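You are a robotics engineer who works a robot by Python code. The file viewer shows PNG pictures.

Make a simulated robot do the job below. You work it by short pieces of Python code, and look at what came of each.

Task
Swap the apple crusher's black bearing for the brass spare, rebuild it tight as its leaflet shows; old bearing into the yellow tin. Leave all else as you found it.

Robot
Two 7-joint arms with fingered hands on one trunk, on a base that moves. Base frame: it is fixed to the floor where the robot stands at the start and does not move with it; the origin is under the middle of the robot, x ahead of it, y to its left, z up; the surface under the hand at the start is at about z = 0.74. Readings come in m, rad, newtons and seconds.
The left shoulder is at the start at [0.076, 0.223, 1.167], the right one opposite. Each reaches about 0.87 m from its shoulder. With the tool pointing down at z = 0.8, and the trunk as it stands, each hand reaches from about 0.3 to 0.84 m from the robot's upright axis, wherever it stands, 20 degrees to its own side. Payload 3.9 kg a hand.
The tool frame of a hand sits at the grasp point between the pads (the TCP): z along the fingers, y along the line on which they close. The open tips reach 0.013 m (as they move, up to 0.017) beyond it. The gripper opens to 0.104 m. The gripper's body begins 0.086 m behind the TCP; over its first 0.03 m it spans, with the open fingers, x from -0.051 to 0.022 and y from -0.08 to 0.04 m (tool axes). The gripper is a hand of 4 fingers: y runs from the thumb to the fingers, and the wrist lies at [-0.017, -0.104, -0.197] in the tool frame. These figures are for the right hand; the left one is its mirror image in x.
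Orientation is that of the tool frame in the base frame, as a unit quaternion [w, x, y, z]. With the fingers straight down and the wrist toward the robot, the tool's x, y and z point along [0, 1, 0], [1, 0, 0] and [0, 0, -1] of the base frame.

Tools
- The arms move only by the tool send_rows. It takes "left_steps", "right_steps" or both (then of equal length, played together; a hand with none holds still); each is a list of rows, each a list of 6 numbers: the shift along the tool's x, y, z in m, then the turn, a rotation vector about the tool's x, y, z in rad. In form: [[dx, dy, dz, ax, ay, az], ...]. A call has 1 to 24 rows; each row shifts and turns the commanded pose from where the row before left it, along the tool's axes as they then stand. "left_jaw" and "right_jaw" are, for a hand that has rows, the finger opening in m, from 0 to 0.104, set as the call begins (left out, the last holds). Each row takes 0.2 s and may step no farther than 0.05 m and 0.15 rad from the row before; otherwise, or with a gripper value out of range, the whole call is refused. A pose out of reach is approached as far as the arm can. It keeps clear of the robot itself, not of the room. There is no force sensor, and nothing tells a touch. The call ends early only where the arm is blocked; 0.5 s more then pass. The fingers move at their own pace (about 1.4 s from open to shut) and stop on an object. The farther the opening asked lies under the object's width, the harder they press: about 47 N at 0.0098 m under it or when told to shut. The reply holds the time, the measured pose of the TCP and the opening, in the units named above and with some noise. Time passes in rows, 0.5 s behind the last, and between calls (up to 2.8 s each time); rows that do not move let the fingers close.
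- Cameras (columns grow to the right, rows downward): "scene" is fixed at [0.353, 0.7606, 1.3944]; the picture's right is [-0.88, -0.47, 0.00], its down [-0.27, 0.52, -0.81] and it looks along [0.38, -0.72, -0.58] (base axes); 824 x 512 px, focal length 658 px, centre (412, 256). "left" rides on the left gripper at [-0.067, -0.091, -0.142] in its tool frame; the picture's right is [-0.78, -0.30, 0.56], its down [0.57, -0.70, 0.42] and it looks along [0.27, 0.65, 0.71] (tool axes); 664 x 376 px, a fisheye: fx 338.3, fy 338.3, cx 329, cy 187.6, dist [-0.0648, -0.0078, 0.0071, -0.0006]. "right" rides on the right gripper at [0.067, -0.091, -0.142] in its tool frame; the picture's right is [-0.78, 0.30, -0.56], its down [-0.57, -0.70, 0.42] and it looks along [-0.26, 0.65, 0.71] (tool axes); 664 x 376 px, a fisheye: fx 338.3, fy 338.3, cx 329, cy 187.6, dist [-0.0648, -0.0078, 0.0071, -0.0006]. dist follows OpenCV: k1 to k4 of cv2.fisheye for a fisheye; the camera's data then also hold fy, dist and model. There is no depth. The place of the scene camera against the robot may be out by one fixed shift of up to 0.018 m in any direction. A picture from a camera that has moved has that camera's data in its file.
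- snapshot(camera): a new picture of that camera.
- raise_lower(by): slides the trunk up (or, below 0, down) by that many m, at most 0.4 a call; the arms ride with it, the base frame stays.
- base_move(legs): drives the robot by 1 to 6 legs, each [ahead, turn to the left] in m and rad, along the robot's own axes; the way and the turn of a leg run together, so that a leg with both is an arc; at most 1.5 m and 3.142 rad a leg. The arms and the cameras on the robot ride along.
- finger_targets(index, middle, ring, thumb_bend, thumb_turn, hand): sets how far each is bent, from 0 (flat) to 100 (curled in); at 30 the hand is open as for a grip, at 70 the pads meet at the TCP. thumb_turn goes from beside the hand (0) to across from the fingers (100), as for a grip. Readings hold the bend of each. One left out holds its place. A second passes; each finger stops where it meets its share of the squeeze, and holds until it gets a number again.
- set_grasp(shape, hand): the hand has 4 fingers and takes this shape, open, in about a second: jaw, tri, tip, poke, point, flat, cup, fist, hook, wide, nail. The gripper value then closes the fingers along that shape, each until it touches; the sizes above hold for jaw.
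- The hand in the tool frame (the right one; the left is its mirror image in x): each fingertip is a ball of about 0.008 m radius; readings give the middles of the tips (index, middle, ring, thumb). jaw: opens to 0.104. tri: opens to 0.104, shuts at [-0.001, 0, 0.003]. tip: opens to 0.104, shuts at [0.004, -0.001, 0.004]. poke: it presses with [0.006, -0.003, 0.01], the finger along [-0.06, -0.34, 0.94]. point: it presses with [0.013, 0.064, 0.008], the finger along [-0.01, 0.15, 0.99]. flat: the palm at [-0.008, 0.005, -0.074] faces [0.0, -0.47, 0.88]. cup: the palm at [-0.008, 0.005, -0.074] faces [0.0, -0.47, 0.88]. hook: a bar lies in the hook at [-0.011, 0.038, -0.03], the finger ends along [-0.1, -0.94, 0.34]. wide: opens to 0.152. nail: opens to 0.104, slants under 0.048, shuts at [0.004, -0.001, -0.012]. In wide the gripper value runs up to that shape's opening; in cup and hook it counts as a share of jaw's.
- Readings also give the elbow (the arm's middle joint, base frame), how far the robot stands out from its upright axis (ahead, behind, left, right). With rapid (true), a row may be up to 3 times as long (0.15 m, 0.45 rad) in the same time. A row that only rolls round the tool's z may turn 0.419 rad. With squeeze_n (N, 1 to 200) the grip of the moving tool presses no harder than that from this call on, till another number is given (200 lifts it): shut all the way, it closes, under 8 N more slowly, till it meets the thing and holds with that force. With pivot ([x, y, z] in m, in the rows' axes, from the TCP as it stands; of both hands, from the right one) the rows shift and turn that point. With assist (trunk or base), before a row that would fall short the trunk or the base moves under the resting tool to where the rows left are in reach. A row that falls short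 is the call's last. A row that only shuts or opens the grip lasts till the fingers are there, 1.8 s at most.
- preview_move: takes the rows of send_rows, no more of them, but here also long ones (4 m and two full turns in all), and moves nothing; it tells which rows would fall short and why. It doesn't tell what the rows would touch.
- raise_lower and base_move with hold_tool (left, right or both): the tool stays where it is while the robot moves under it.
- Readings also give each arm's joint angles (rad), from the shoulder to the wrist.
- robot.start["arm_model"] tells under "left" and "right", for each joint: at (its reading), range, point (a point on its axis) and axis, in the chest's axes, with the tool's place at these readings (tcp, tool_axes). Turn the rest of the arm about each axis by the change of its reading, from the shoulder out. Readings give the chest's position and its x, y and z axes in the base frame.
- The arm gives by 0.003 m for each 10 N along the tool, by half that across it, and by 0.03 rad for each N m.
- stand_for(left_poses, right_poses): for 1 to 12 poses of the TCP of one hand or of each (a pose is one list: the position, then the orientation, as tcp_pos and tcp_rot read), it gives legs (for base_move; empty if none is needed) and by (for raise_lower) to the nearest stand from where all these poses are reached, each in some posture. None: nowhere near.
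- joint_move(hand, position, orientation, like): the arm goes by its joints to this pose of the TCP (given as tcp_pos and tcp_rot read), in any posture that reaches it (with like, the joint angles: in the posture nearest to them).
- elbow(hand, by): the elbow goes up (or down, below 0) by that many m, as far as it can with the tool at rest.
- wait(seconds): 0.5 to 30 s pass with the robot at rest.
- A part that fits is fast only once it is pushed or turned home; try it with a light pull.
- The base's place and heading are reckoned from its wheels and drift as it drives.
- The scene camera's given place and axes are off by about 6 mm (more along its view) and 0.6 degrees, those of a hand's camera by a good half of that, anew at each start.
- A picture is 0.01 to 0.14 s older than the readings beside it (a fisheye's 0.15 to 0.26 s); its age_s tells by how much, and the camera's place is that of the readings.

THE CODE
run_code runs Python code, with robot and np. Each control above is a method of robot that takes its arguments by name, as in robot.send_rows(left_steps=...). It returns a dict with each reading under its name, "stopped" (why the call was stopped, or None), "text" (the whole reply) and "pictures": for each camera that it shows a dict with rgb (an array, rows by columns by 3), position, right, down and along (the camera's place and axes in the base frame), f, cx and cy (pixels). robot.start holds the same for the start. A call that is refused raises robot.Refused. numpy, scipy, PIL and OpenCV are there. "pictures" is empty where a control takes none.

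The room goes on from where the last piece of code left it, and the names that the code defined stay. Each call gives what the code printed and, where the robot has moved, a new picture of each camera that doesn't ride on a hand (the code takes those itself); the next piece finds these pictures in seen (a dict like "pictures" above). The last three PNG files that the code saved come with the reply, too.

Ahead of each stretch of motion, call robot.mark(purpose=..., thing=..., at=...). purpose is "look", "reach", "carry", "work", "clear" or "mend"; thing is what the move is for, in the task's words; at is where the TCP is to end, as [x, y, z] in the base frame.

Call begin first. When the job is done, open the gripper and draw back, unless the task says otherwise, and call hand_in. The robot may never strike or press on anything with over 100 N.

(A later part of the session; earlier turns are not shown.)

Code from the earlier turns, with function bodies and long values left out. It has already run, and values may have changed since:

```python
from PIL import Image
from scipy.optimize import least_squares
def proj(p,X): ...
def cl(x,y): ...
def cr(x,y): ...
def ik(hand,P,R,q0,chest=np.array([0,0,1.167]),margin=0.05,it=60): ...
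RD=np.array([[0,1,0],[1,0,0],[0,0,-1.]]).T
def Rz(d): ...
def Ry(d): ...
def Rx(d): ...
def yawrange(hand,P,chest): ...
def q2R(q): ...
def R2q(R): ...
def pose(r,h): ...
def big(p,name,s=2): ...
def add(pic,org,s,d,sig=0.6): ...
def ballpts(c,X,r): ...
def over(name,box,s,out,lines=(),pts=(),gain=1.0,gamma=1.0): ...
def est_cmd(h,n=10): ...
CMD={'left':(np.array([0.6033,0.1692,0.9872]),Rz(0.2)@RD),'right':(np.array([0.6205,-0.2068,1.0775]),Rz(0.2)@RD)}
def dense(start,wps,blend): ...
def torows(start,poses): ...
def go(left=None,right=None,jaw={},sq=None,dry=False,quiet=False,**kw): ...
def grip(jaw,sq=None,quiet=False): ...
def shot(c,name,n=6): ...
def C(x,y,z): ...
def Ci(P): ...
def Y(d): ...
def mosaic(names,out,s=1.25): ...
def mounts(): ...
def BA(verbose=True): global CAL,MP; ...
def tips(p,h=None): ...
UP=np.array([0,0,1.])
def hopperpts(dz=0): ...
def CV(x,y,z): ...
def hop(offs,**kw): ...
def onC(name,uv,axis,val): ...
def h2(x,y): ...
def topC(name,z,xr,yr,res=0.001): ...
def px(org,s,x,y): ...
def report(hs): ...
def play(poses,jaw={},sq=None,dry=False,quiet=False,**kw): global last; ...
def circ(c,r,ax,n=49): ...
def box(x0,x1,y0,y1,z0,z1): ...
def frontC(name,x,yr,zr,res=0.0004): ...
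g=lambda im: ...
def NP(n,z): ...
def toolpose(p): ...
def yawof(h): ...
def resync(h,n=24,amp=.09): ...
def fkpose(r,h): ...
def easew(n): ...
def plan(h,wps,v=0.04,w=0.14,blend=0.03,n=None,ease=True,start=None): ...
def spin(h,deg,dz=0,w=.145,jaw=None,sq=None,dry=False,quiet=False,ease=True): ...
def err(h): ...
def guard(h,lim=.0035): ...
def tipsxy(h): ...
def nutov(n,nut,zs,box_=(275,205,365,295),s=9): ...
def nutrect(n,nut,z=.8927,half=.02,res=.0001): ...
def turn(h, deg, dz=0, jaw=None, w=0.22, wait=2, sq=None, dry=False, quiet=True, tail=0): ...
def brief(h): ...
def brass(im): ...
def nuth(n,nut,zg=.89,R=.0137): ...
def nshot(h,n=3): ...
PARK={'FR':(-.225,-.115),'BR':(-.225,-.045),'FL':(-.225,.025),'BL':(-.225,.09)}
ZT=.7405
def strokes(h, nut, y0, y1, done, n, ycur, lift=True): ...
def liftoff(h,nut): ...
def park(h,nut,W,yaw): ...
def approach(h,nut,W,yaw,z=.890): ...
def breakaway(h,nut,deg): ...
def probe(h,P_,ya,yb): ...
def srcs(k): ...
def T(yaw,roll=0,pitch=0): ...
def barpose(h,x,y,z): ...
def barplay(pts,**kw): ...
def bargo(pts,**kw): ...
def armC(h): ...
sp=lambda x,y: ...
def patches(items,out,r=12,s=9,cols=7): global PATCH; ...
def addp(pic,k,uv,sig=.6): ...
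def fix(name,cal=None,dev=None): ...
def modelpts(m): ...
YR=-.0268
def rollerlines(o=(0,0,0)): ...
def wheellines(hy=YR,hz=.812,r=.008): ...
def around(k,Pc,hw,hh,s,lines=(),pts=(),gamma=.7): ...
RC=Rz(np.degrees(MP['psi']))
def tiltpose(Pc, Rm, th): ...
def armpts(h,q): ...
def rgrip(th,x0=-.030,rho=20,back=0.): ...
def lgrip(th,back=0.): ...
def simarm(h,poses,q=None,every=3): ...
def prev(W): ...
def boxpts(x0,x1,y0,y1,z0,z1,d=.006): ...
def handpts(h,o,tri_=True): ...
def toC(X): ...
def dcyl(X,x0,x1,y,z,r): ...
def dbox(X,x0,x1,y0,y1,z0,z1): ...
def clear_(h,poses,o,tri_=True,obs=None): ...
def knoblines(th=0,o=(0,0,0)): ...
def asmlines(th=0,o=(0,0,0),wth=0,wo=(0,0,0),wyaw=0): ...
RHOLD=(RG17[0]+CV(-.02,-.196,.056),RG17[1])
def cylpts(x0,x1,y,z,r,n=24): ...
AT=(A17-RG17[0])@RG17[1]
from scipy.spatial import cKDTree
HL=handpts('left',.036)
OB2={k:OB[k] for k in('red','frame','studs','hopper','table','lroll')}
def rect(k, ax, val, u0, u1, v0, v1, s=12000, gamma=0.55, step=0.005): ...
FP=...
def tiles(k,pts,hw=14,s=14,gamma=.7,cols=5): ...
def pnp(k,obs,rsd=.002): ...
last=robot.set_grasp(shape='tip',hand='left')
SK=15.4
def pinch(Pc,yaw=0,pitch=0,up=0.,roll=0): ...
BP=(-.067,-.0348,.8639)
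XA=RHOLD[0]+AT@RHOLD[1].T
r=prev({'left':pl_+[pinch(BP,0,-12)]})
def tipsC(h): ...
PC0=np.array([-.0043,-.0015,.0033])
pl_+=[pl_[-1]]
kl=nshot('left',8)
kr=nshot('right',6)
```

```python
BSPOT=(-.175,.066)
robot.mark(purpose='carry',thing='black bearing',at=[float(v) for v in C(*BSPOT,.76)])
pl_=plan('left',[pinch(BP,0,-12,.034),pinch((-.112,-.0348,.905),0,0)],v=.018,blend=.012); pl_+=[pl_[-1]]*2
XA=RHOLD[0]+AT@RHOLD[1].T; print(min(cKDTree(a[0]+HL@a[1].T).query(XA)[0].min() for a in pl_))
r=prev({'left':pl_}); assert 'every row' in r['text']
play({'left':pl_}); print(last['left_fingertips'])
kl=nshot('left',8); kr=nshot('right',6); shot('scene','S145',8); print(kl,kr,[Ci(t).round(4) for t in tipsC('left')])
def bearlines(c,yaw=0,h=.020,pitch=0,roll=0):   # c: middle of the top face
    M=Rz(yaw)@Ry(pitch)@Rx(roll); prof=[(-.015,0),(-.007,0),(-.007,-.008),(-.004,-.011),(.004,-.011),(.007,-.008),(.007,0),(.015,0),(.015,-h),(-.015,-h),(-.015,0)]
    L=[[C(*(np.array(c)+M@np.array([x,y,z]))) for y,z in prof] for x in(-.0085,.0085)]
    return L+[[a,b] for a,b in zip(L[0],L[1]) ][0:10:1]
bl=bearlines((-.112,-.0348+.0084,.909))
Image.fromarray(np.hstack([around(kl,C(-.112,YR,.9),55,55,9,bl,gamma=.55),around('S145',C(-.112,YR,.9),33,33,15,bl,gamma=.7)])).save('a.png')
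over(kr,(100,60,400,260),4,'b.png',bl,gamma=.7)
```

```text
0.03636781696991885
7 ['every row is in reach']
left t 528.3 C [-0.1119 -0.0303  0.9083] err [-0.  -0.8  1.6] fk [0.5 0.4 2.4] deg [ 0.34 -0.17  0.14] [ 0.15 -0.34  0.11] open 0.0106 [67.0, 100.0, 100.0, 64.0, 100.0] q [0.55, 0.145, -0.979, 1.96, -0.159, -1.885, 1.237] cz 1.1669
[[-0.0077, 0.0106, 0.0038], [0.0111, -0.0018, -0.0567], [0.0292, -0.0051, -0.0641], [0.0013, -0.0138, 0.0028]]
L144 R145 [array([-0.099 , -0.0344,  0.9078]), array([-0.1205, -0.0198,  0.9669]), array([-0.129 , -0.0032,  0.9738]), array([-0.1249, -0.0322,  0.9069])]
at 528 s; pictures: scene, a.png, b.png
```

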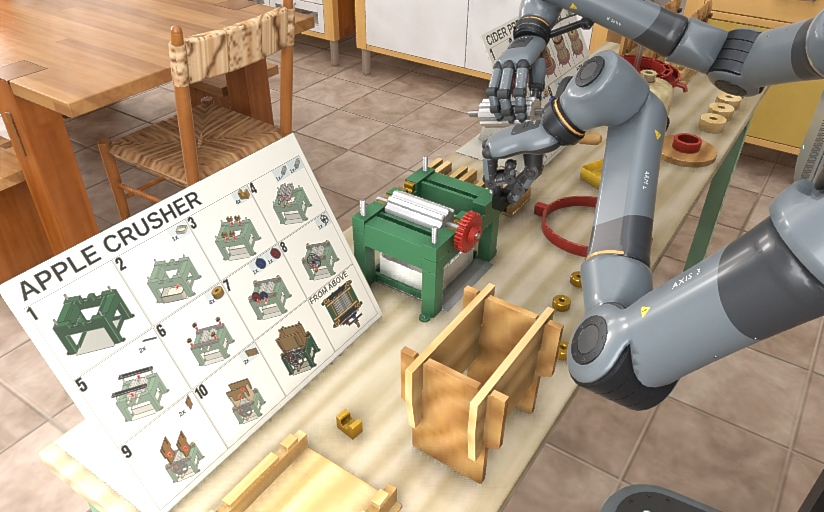

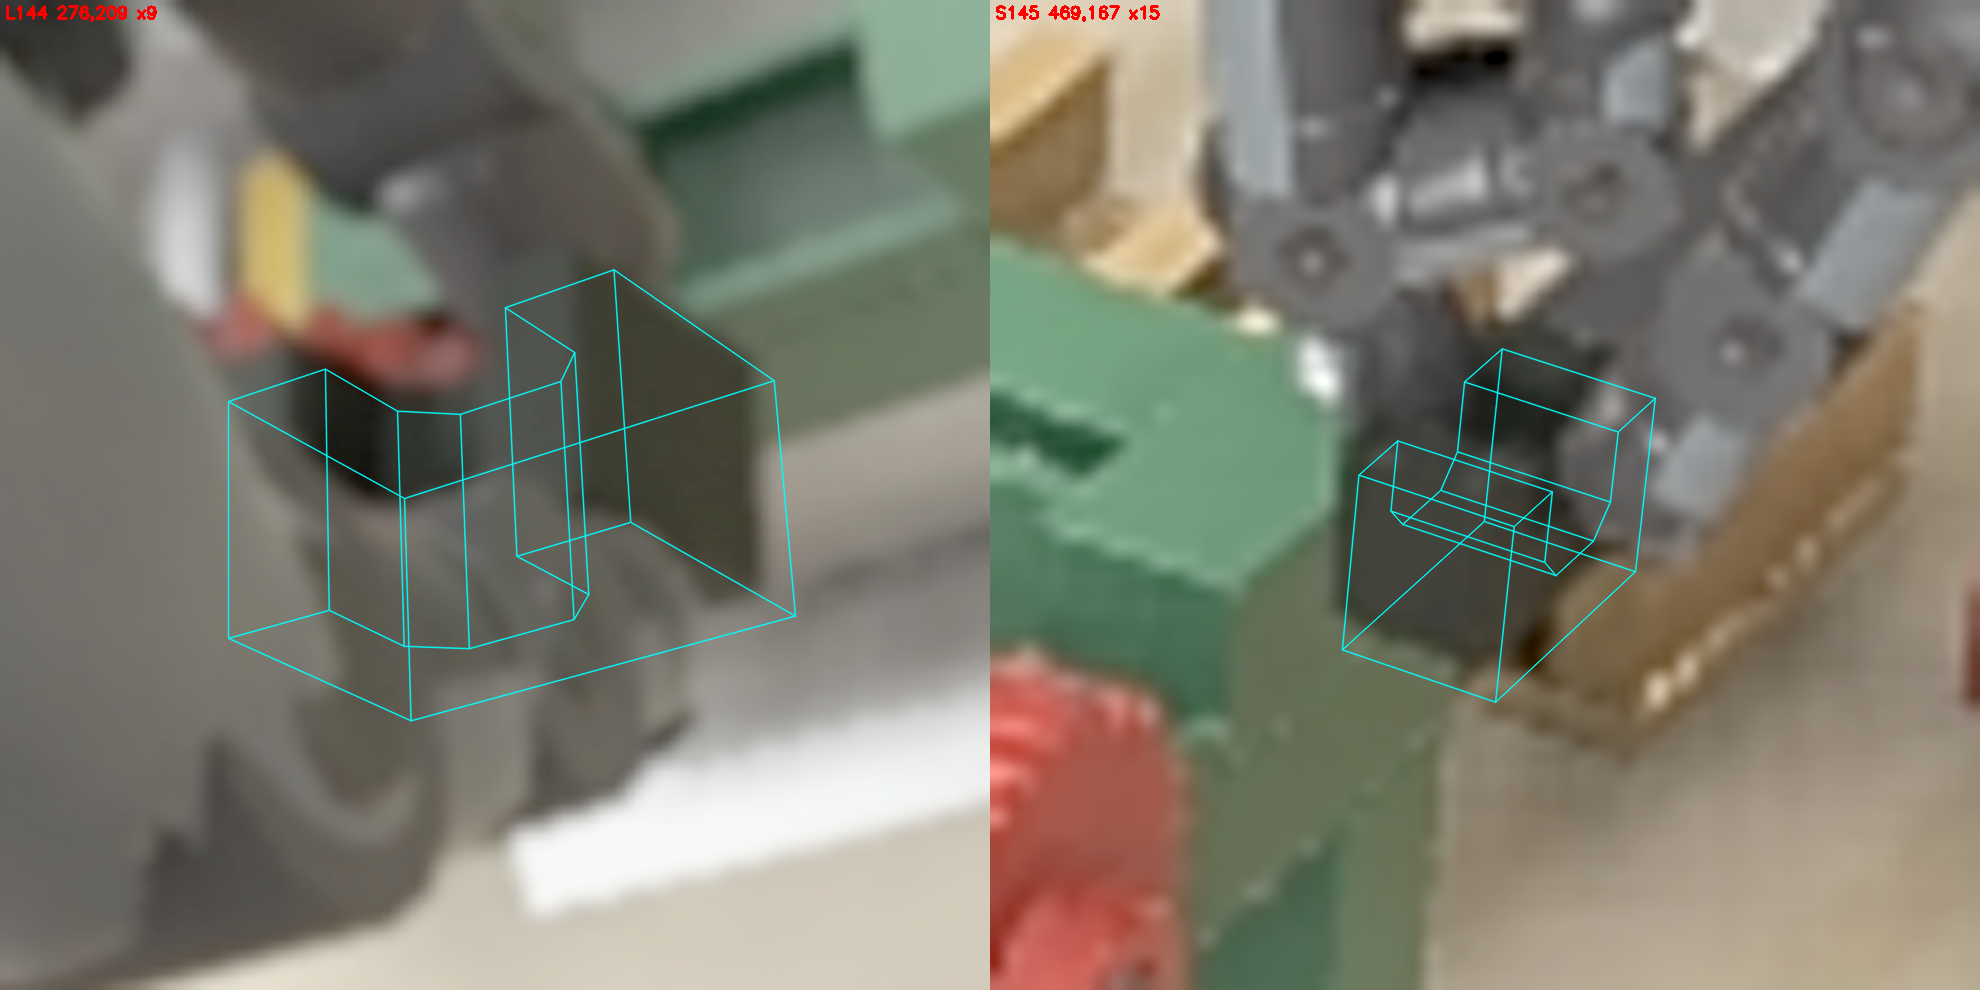

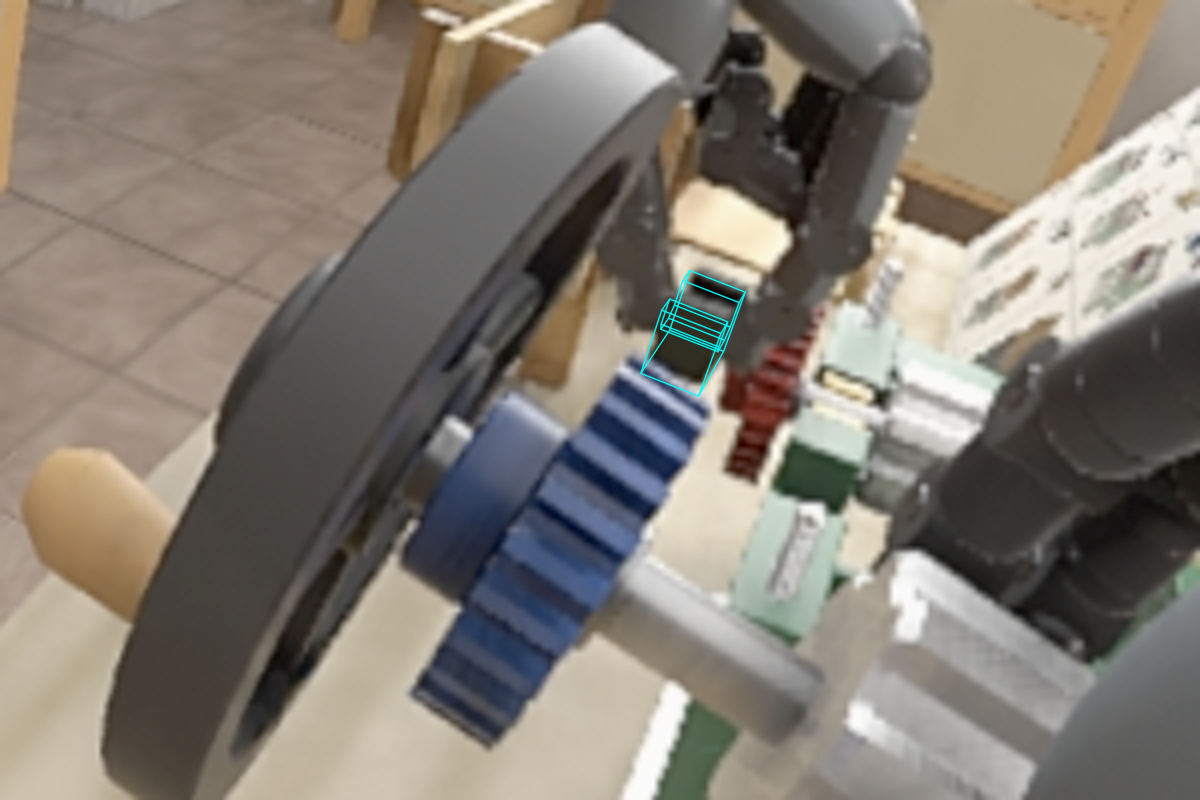

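```python
KBH=(kl,kr)
BS=(-.175,.058)
WL=[pinch((-.16,-.005,.875)),pinch((*BS,.80)),pinch((*BS,.772))]
pl_=plan('left',WL,v=.035,blend=.03)+[pinch((*BS,z)) for z in(.764,.759,.7565,.7565)]
OB3=dict(OB2); OB3['table']=lambda X:X[:,2].min()-ZT; OB3['tray']=lambda X:dbox(X,-.115,0,-.08,.08,.74,.79)
OB3['nuts']=lambda X:min(dbox(X,x-.0135,x+.0135,y-.0135,y+.0135,.74,.754) for x,y in PARK.values())
clear_('left',pl_,.03,obs=OB3); q=simarm('left',pl_,every=4)
r=prev({'left':pl_}); assert 'every row' in r['text']
play({'left':pl_}); print(last['left_fingertips'],Ci(np.array(last['left_elbow'])))
kl=nshot('left',8); print(kl)
Image.fromarray(np.hstack([over(k,(256,189,386,319),7,None,gamma=.55) for k in(KBH[0],kl)])).save('a.png')
```

```text
left {'red': (-0.0048, 2), 'frame': (0.025, 0), 'studs': (0.0494, 6), 'hopper': (0.0517, 11), 'table': (0.006, 11), 'lroll': (0.0409, 0), 'tray': (-0.0026, 8), 'nuts': (0.0101, 11)}
left 0 [-0.123 -0.023  0.901] e 0.0000 [ 0.51  0.17 -1.    2.   -0.17 -1.88  1.24] elb [-0.389  0.23   0.922] wr [-0.242 -0.035  1.09 ]
left 4 [-0.171  0.046  0.824] e 0.0000 [ 0.24  0.45 -1.06  2.16 -0.27 -1.68  1.31] elb [-0.471  0.31   0.908] wr [-0.29   0.034  1.012]
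left 8 [-0.175  0.063  0.767] e 0.0001 [ 0.17  0.52 -1.09  2.08 -0.31 -1.51  1.37] elb [-0.495  0.328  0.91 ] wr [-0.294  0.051  0.956]
left 11 [-0.175  0.063  0.76 ] e 0.0000 [ 0.17  0.52 -1.09  2.06 -0.31 -1.49  1.38] elb [-0.497  0.329  0.91 ] wr [-0.294  0.051  0.949]
12 ['every row is in reach']
left t 531.2 C [-0.1749  0.0625  0.7598] err [ 0.7 -1.3 -0.3] fk [ 0.2 -0.4  0.8] deg [-0.    0.12 -0.04] [0.02 0.05 0.03] open 0.0106 [67.0, 100.0, 100.0, 64.0, 100.0] q [0.171, 0.522, -1.091, 2.063, -0.312, -1.496, 1.384] cz 1.1669
[[-0.0077, 0.0106, 0.0038], [0.0111, -0.0018, -0.0567], [0.0292, -0.0051, -0.0641], [-0.0002, -0.0147, 0.0019]] [-0.4949  0.3277  0.91  ]
L146
at 531 s; pictures: scene, a.png
```

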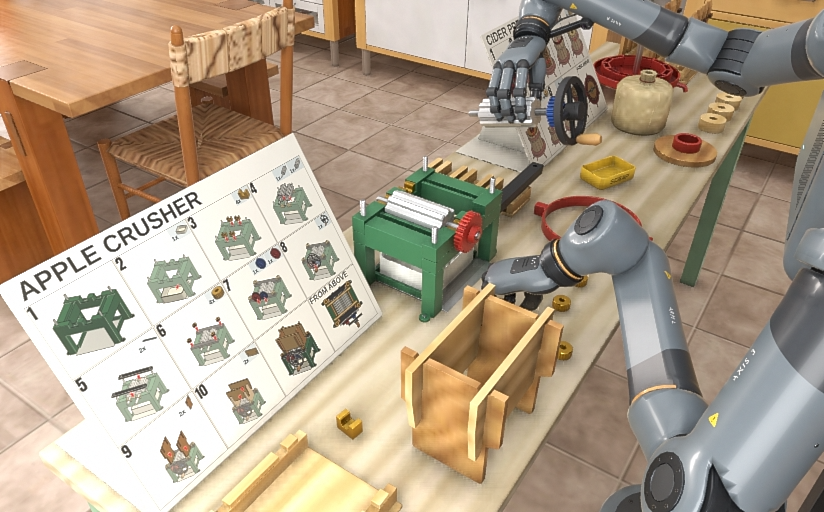

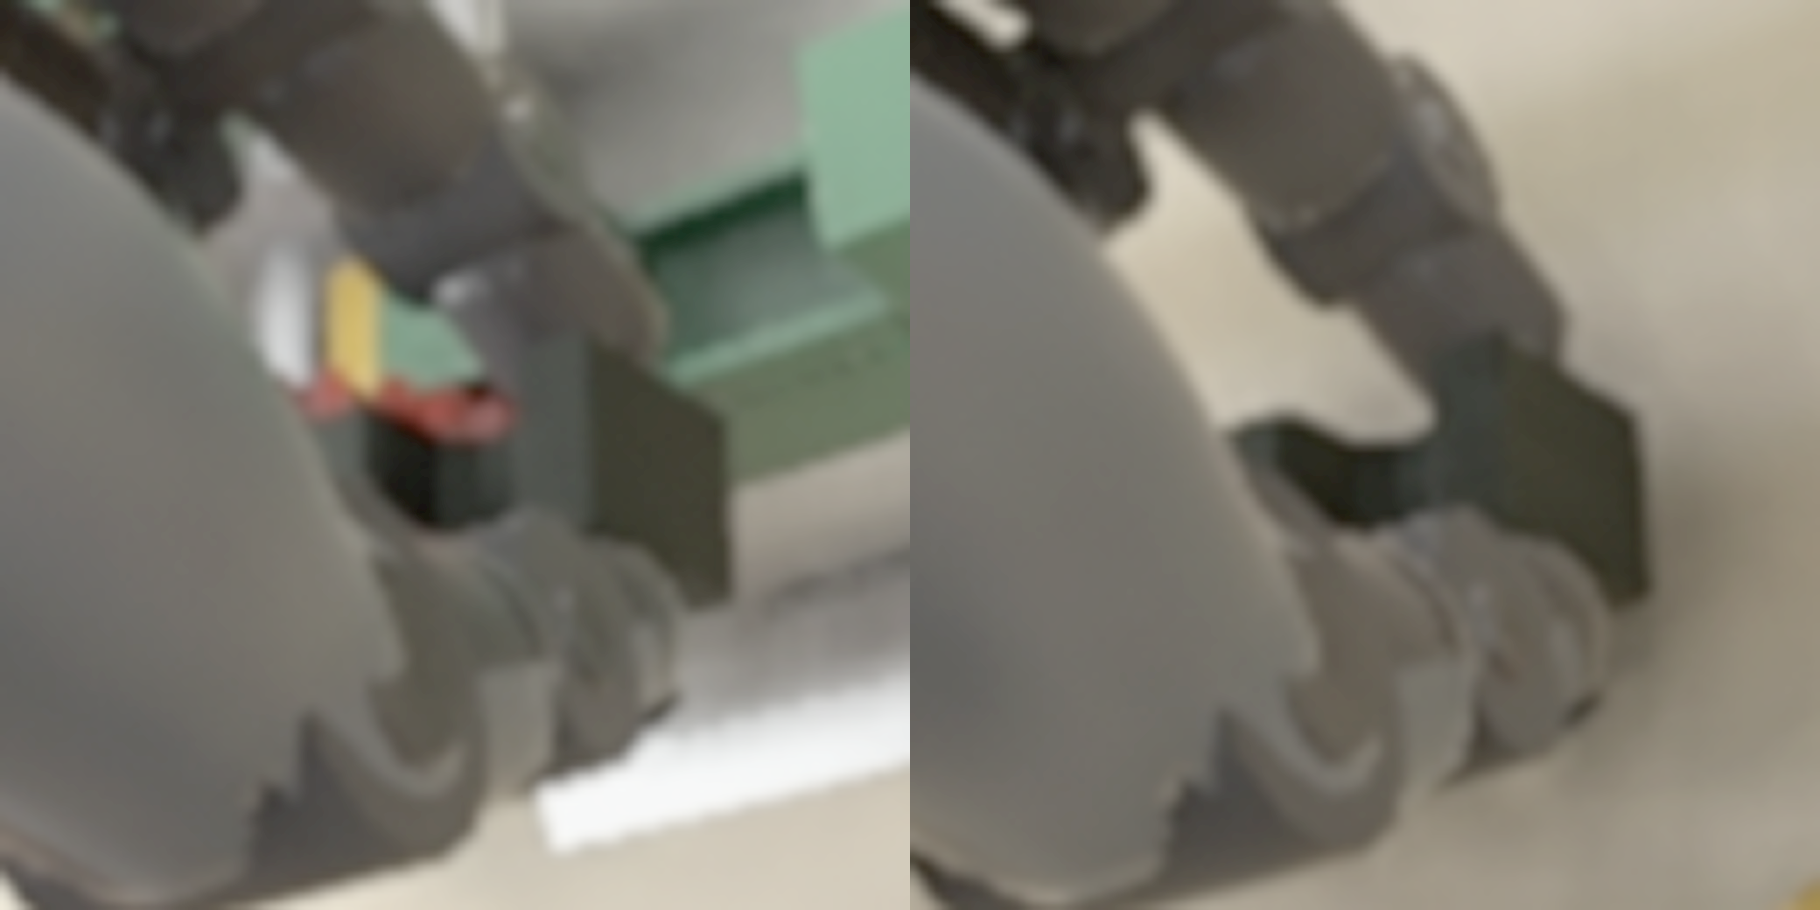

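```python
def handpts(h,o,tri_=True):
    s=o/2; f0=0. if tri_=='tip' else -.022
    L=[boxpts(f0,.02,s,s+.018,-.015,.011),boxpts(f0,.022,s,max(.06,s+.025),-.1,-.03),boxpts(f0,.022,s,s+.03,-.03,-.015),boxpts(-.009,.009,-s-.018,-s,-.015,.011),boxpts(-.014,.014,-max(.062,s+.02),-s,-.09,-.015),
       boxpts(-.051,.025,-.08,.04,-.13,-.086),boxpts(.04,.095,-.12,-.065,-.17,-.125),boxpts(-.06,.03,-.15,-.05,-.24,-.14)]
    L+=[boxpts(-.046,0 if tri_=='tip' else -.02,-.02,.042,-.1,-.022)] if tri_ else [boxpts(-.043,-.02,s,s+.018,-.015,.009),boxpts(-.051,-.02,s,max(.06,s+.025),-.1,-.015)]
    X=np.vstack(L)
    return X*[-1,1,1] if h=='left' else X
clear_('left',pl_,.012,'tip',obs=OB3)
OB3['hopper']=lambda X:min(dbox(X,-.323,-.137,.2,.29,.74,.893),dbox(X,-.296,-.164,.174,.316,.74,.893))
OB3['leaflet']=lambda X:min([9]+list((-.007+.555*(X[:,2]-.738)-X[:,0])[(X[:,1]>.13)&(X[:,2]<1.02)]*.87))
OB3['cradle']=lambda X:dbox(X,-.21,-.04,.385,.59,.74,.775)
SP=np.array([-.102,.336]); SY=-99.7
def sparepinch(z,up=0): return pinch((*(SP+(Rz(SY)@[0,-.0092,0])[:2]),z+up),SY)
WL=[pinch((*BS,.865)),pinch((-.135,.11,.925),-30),pinch((-.105,.27,.925),-85),sparepinch(.88),sparepinch(.80)]
pl_=plan('left',WL,v=.04,blend=.04)
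clear_('left',pl_+[sparepinch(.755)],.034,'tip',obs=OB3); q=simarm('left',pl_+[sparepinch(.755)],every=4); r=prev({'left':pl_+[sparepinch(.755)]})
```

```text
left {'red': (-0.0011, 3), 'frame': (0.0289, 0), 'studs': (0.0504, 6), 'hopper': (0.0517, 11), 'table': (0.0066, 11), 'lroll': (0.0543, 2), 'tray': (0.0041, 11), 'nuts': (0.0168, 11)}
left {'red': (0.0075, 1), 'frame': (0.0375, 1), 'studs': (0.0407, 5), 'hopper': (0.0134, 19), 'table': (0.0043, 19), 'lroll': (0.0644, 2), 'tray': (0.0125, 0), 'nuts': (0.0146, 0), 'leaflet': (0.0643, 19), 'cradle': (-0.0062, 19)}
left 0 [-0.175  0.063  0.779] e 0.0000 [ 0.18  0.52 -1.08  2.11 -0.3  -1.54  1.36] elb [-0.493  0.328  0.91 ] wr [-0.294  0.051  0.968]
left 4 [-0.151  0.091  0.902] e 0.0000 [ 0.28  0.63 -0.8   2.4   0.09 -1.61  0.97] elb [-0.461  0.361  0.938] wr [-0.268  0.114  1.09 ]
left 8 [-0.122  0.164  0.928] e 0.0001 [ 0.23  0.91 -0.37  2.37  0.85 -1.27  0.3 ] elb [-0.484  0.427  0.993] wr [-0.211  0.243  1.117]
left 12 [-0.105  0.252  0.927] e 0.0001 [ 0.31  1.03 -0.17  2.02  1.57 -1.33 -0.57] elb [-0.473  0.451  1.033] wr [-0.14   0.366  1.115]
left 16 [-0.107  0.337  0.834] e 0.0000 [ 0.39  0.96 -0.25  1.57  1.71 -1.53 -1.26] elb [-0.45   0.439  1.024] wr [-0.098  0.456  1.023]
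left 19 [-0.107  0.337  0.758] e 0.0000 [ 0.38  0.87 -0.33  1.42  1.64 -1.46 -1.4 ] elb [-0.445  0.421  1.002] wr [-0.098  0.456  0.947]
20 ['every row is in reach']
at 531 s; pictures: scene
```

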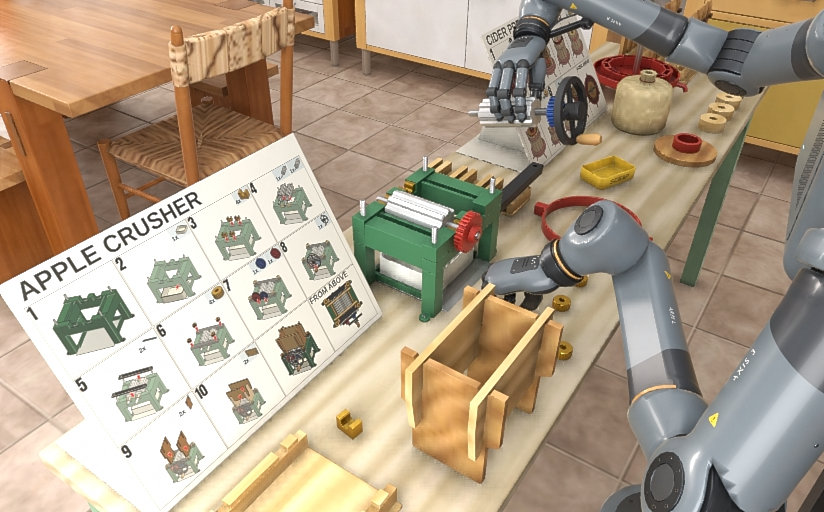

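```python
robot.mark(purpose='reach',thing='brass spare bearing',at=[float(v) for v in sparepinch(.755)[0]])
WL=[pinch((-.18,.058,.87)),pinch((-.14,.11,.928),-30),pinch((-.105,.27,.925),-85),sparepinch(.88),sparepinch(.79)]
pl_=[CMD['left']]*2+plan('left',WL,v=.04,blend=.04); pl_+=[pl_[-1]]*2
clear_('left',pl_,.034,'tip',obs=OB3); print(len(pl_))
r=prev({'left':pl_}); assert 'every row' in r['text']
play({'left':pl_},jaw={'left':.034}); print(last['left_fingertips'])
kl=nshot('left',10); kr=nshot('right',4); shot('scene','S147',8); print(kl,kr,[Ci(t).round(4) for t in tipsC('left')])
bl=bearlines((*SP,ZT+.020),SY)
Image.fromarray(np.hstack([around(kl,C(*SP,.76),55,55,9,bl,gamma=.8),around('S147',C(*SP,.76),33,33,15,bl,gamma=.8)])).save('a.png')
Image.fromarray(np.hstack([over(k,(90,60,400,340),3,None,gamma=.8) for k in('R128',kr)])).save('b.png')
```

```text
left {'red': (0.0101, 3), 'frame': (0.0375, 1), 'studs': (0.0463, 7), 'hopper': (0.0134, 22), 'table': (0.0058, 0), 'lroll': (0.0674, 3), 'tray': (0.0041, 1), 'nuts': (0.0083, 0), 'leaflet': (0.0812, 20), 'cradle': (0.0142, 20)}
23
23 ['every row is in reach']
left t 537.3 C [-0.1066  0.3367  0.7933] err [ 1.  -0.3 -0.4] fk [ 0.5 -0.5  0.6] deg [ 0.07 -0.03  0.08] [ 0.01 -0.03  0.13] open 0.0331 [57.0, 93.0, 95.0, 57.0, 100.0] q [0.365, 0.878, -0.25, 1.501, 1.627, -1.527, -1.326] cz 1.1667
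[[-0.0087, 0.0232, 0.0051], [0.0116, -0.0043, -0.0464], [0.0307, -0.007, -0.0545], [0.0003, -0.0261, 0.0029]]
L147 R148 [array([-0.1124,  0.312 ,  0.7905]), array([-0.0945,  0.3449,  0.8397]), array([-0.0757,  0.3501,  0.8472]), array([-0.1085,  0.362 ,  0.7893])]
at 537 s; pictures: scene, a.png, b.png
```

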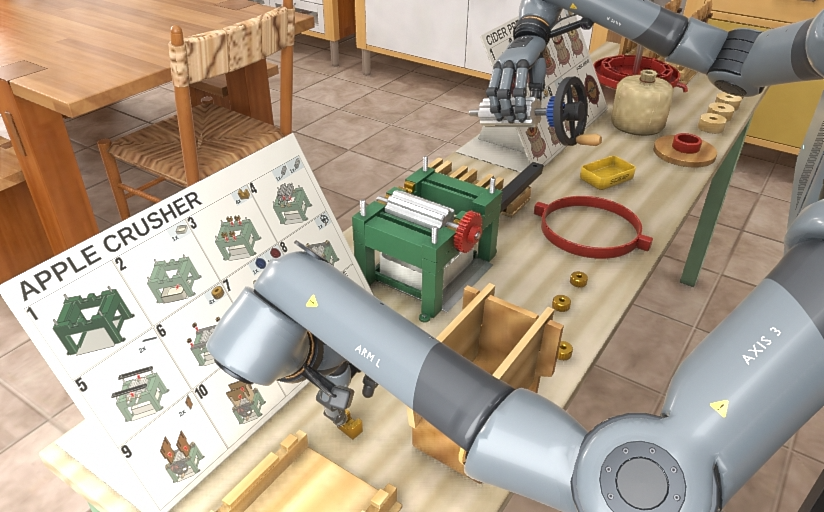

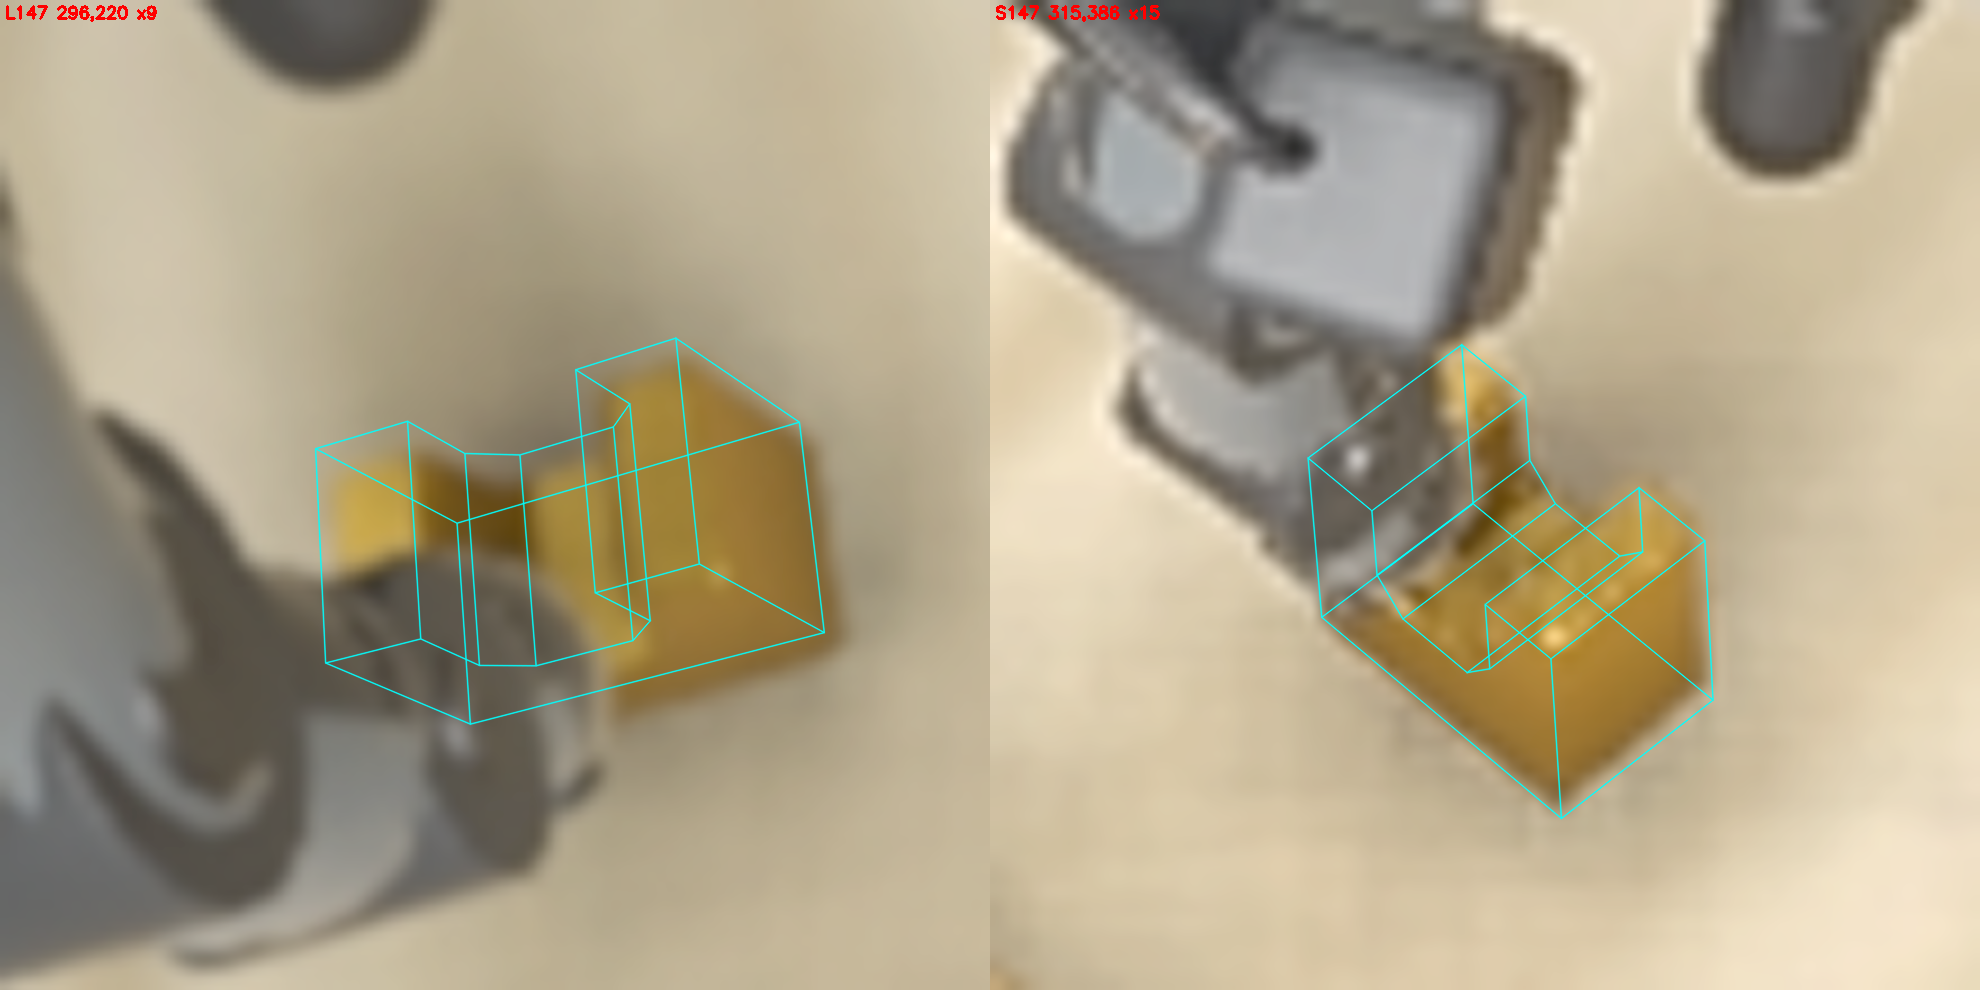

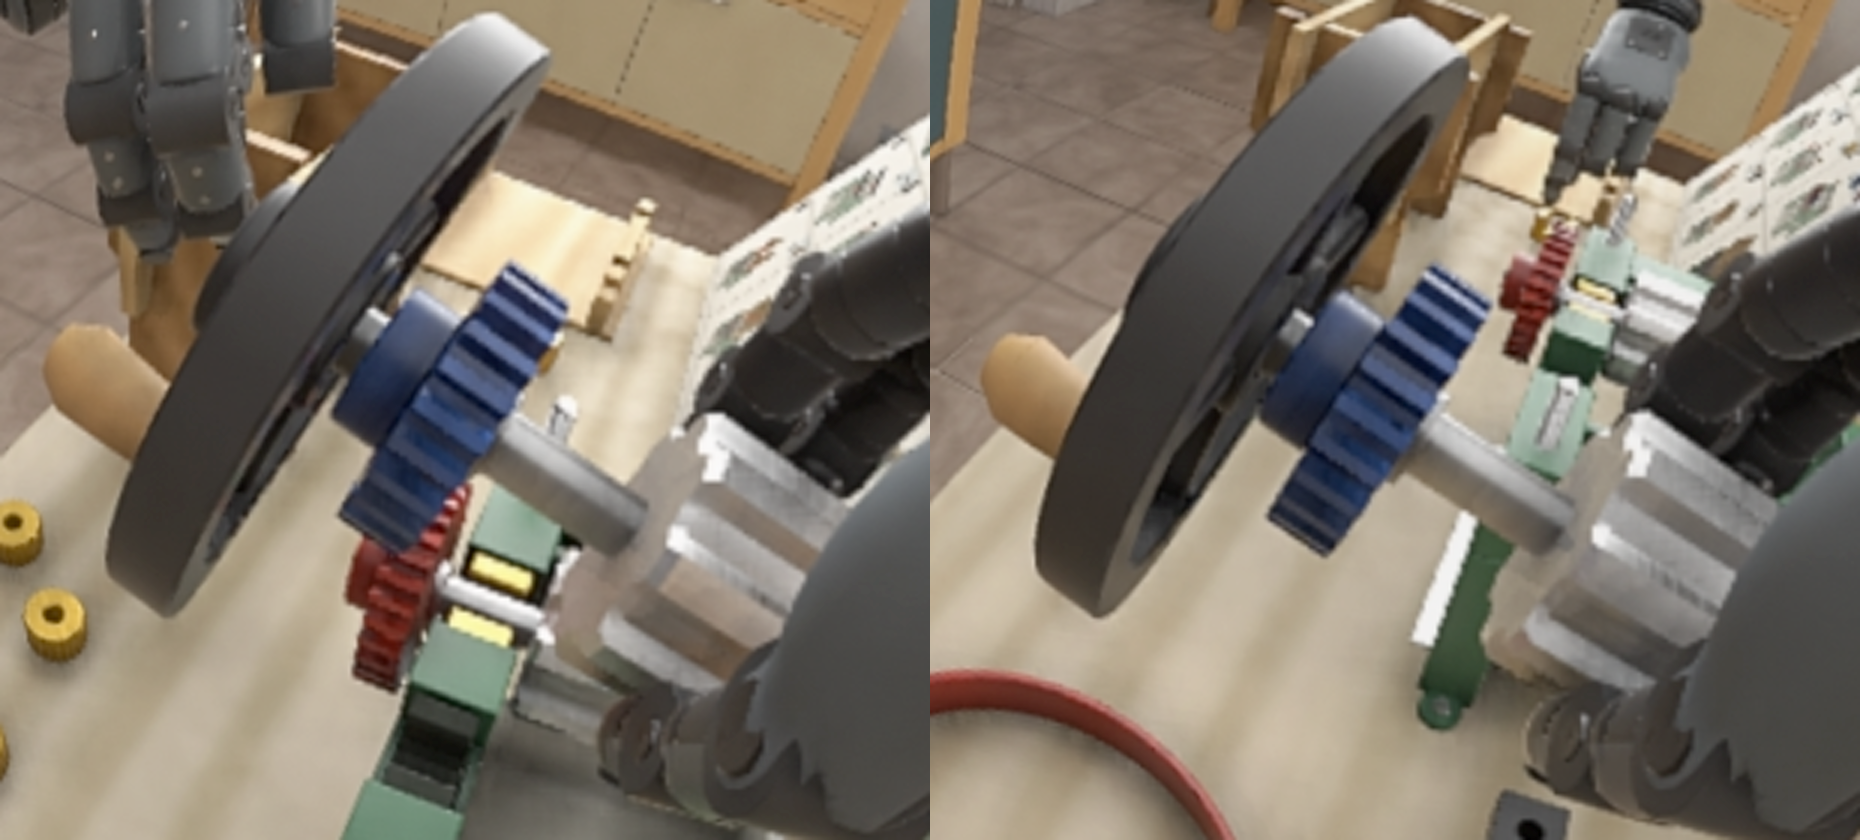

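```python
def px(o,s,*pts): return [(o[0]+u/s-.5,o[1]+v/s-.5) for u,v in pts]
def bcorner(sx,sy,top,D,inner=False): return np.array([sx*D[0]/2,sy*(D[3] if inner else D[1])/2,0 if top else -D[2]])
U=np.array(px((296,220),9,(848,648),(815,440),(688,362),(715,578),(330,478),(600,388),(418,455)))
idc=[(-1,-1,0,0),(1,-1,0,0),(1,-1,1,0),(-1,-1,1,0),(1,1,1,0),(1,-1,1,1),(1,1,1,1)]
c=fix('L147')
def res(x):
    D=x[3:7]; X=np.array([C(*(np.array([x[0],x[1],ZT+x[7]+D[2]])+Rz(x[2])@bcorner(a,b,t,D,i))) for a,b,t,i in idc])
    return np.r_[(proj(c,X)-U).ravel()/.6,(D-[.017,.030,.020,.014])/.001,x[7]/.0008]
s=least_squares(res,[*SP,SY,.017,.03,.02,.014,0],x_scale=[.001,.001,1]+[.001]*5); print(s.x.round(4),np.abs(s.fun).max().round(1))
```

```text
[ -0.1031   0.3385 -97.8955   0.0166   0.0296   0.0203   0.0149  -0.    ] 0.9
at 537 s; pictures: none, as the robot has not moved
```

```python
SP=np.array([-.1031,.3385]); SY=-97.9
def sparepinch(z,up=0): return pinch((*(SP+(Rz(SY)@[0,-.009,0])[:2]),z+up),SY)
ZS=.7565
pl_=plan('left',[sparepinch(ZS,.012),sparepinch(ZS)],v=.013,blend=.008); pl_+=[pl_[-1]]
play({'left':pl_}); guard('left'); print([Ci(t).round(4) for t in tipsC('left')])
grip({'left':.004},sq=20); print(last['left_fingertips'],[Ci(t).round(4) for t in tipsC('left')])
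k0=nshot('left',8)
assert last['left_opening']>.007
robot.mark(purpose='carry',thing='brass spare bearing',at=[float(v) for v in pinch((-.0642,-.0354,.863))[0]])
play({'left':[sparepinch(ZS,u) for u in(.004,.012,.024,.036,.036,.036)]}); print(last['left_fingertips'])
k1=nshot('left',8); print(k0,k1)
Image.fromarray(np.hstack([over(k,(276,209,366,299),7,None,gamma=.6) for k in(KBH[0],k0,k1)])).save('a.png')
```

```text
left t 538.8 C [-0.1075  0.339   0.7598] err [-0.7  0.6  0.2] fk [-0.9  0.4  0.7] deg [ 0.08  0.26 -0.01] [0.05 0.15 0.03] open 0.0331 [57.0, 93.0, 95.0, 57.0, 100.0] q [0.347, 0.845, -0.272, 1.443, 1.595, -1.478, -1.367] cz 1.1667
[array([-0.1141,  0.315 ,  0.7571]), array([-0.097 ,  0.3483,  0.8063]), array([-0.0783,  0.3541,  0.8138]), array([-0.1116,  0.365 ,  0.7559])]
left t 540.1 C [-0.1075  0.339   0.7598] err [-0.6  0.9  0.1] fk [-0.9  0.4  0.7] deg [ 0.2   0.26 -0.01] [0.05 0.15 0.03] open 0.0147 [69.0, 94.0, 96.0, 64.0, 100.0] q [0.347, 0.845, -0.272, 1.443, 1.595, -1.478, -1.367] cz 1.1667
[[-0.008, 0.0109, 0.0028], [0.0114, -0.0037, -0.0482], [0.0306, -0.007, -0.0557], [0.001, -0.0166, 0.0019]] [array([-0.115 ,  0.3274,  0.7586]), array([-0.0971,  0.3478,  0.8081]), array([-0.0784,  0.3541,  0.815 ]), array([-0.1097,  0.3558,  0.7575])]
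left t 541.8 C [-0.1075  0.339   0.7958] err [0.5 1.4 0.3] fk [-0.3  1.7  1.6] deg [ 0.08  0.26 -0.01] [0.04 0.13 0.09] open 0.0127 [69.0, 100.0, 100.0, 64.0, 100.0] q [0.347, 0.887, -0.23, 1.518, 1.627, -1.52, -1.3] cz 1.1667
[[-0.0081, 0.0111, 0.0025], [0.0109, -0.0023, -0.0574], [0.0302, -0.0052, -0.0631], [0.001, -0.0153, 0.0023]]
L149 L150
at 542 s; pictures: scene, a.png
```

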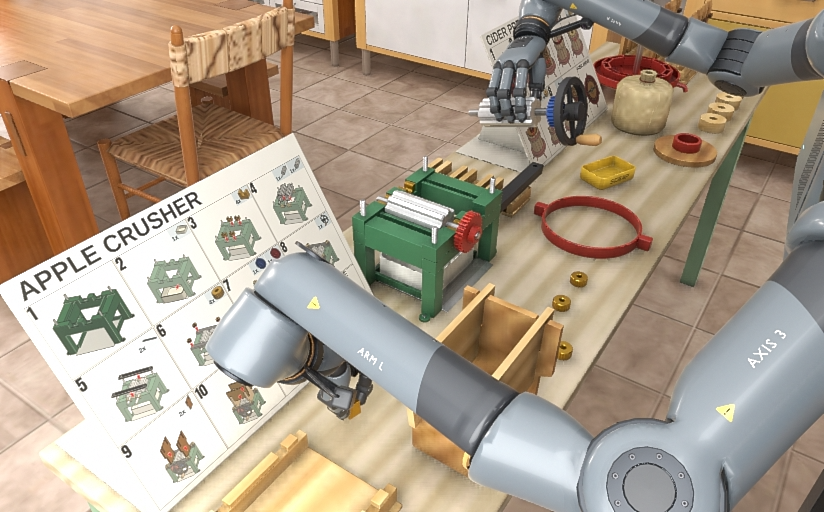

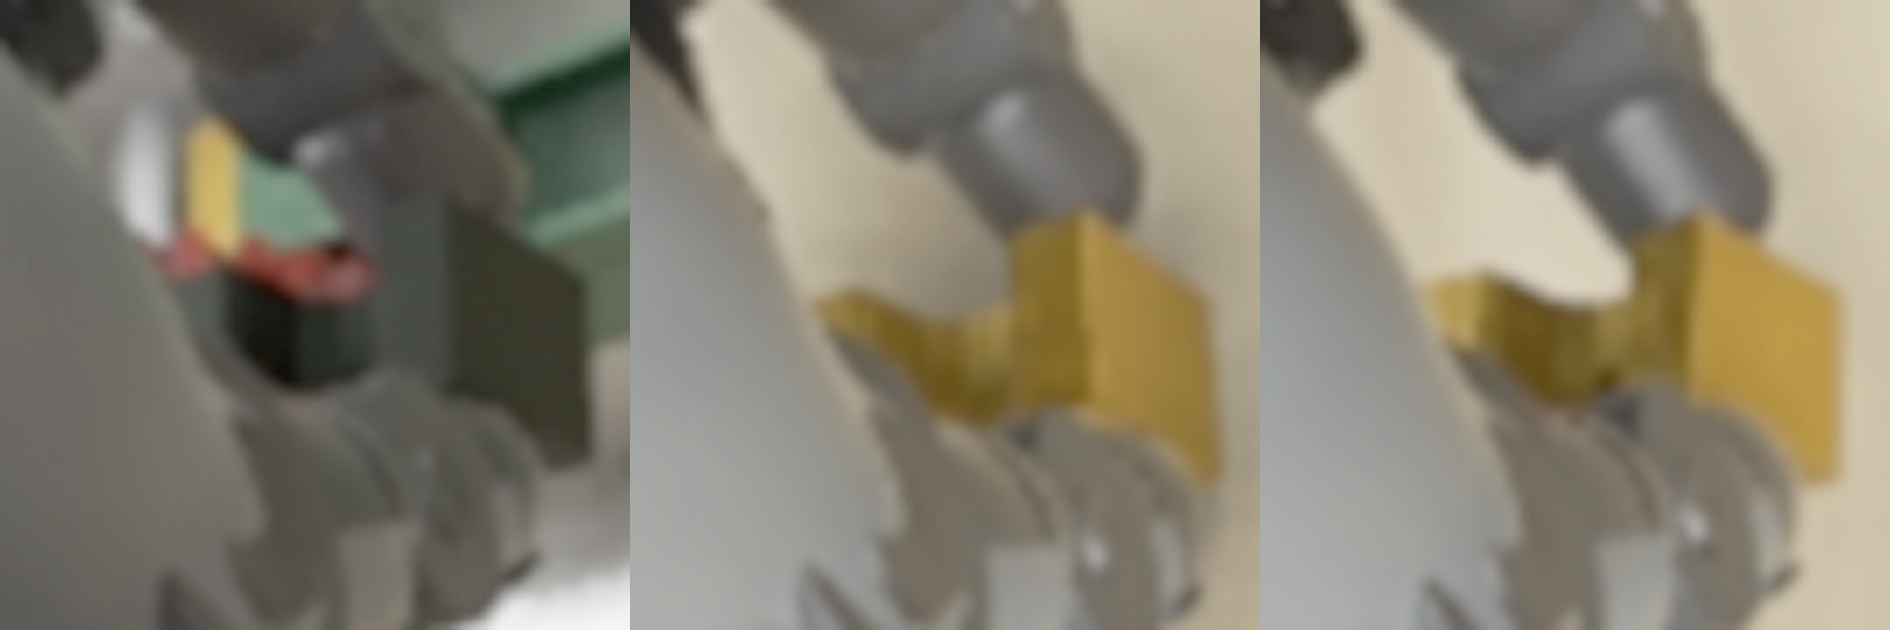

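```python
NT=np.array([-.0642,-.0264]); 
WL=[sparepinch(.89),pinch((-.10,.27,.935),-83),pinch((-.085,.10,.94),-38),pinch((-.0642,-.0354,.93),0),pinch((-.0642,-.0354,.895),0)]
pl_=plan('left',WL,v=.035,blend=.025); pl_+=[pl_[-1]]*2
clear_('left',pl_,.012,'tip',obs=OB3); print(len(pl_),min(cKDTree(a[0]+HL@a[1].T).query(XA)[0].min() for a in pl_))
r=prev({'left':pl_}); assert 'every row' in r['text']
play({'left':pl_}); print(last['left_fingertips'])
kl=nshot('left',10); kr=nshot('right',8); shot('scene','S151',8); print(kl,kr,[Ci(t).round(4) for t in tipsC('left')])
bl=bearlines((*NT,.899))
Image.fromarray(np.hstack([around(kl,C(*NT,.88),55,55,9,(),gamma=.7),around(kr,C(*NT,.88),33,33,15,(),gamma=.8)])).save('a.png')
Image.fromarray(tiles(kl,FP)).save('b.png'); Image.fromarray(around('S151',C(*NT,.88),33,33,15,bl)).save('c.png')
```

```text
left {'red': (0.0243, 17), 'frame': (0.0167, 17), 'studs': (0.0343, 19), 'hopper': (0.0143, 1), 'table': (0.0598, 0), 'lroll': (0.0326, 17), 'tray': (0.0956, 19), 'nuts': (0.1757, 19), 'leaflet': (0.0906, 0), 'cradle': (0.0334, 0)}
20 0.03783410425997471
20 ['every row is in reach']
left t 546.3 C [-0.0641 -0.0309  0.8983] err [ 0.7  1.1 -1.6] fk [ 0.2  1.6 -1.4] deg [ 0.02 -0.2   0.04] [ 0.02 -0.24  0.06] open 0.0122 [69.0, 100.0, 100.0, 64.0, 100.0] q [0.716, 0.246, -1.011, 1.841, 0.042, -1.777, 1.358] cz 1.1653
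[[-0.0076, 0.0106, 0.0022], [0.0109, -0.0023, -0.0574], [0.0295, -0.0044, -0.0636], [-0.0006, -0.0148, 0.0019]]
L151 R152 [array([-0.0517, -0.0337,  0.8956]), array([-0.0735, -0.0194,  0.9538]), array([-0.0809, -0.002 ,  0.9595]), array([-0.078 , -0.0337,  0.894 ])]
at 546 s; pictures: scene, a.png, b.png, c.png
```

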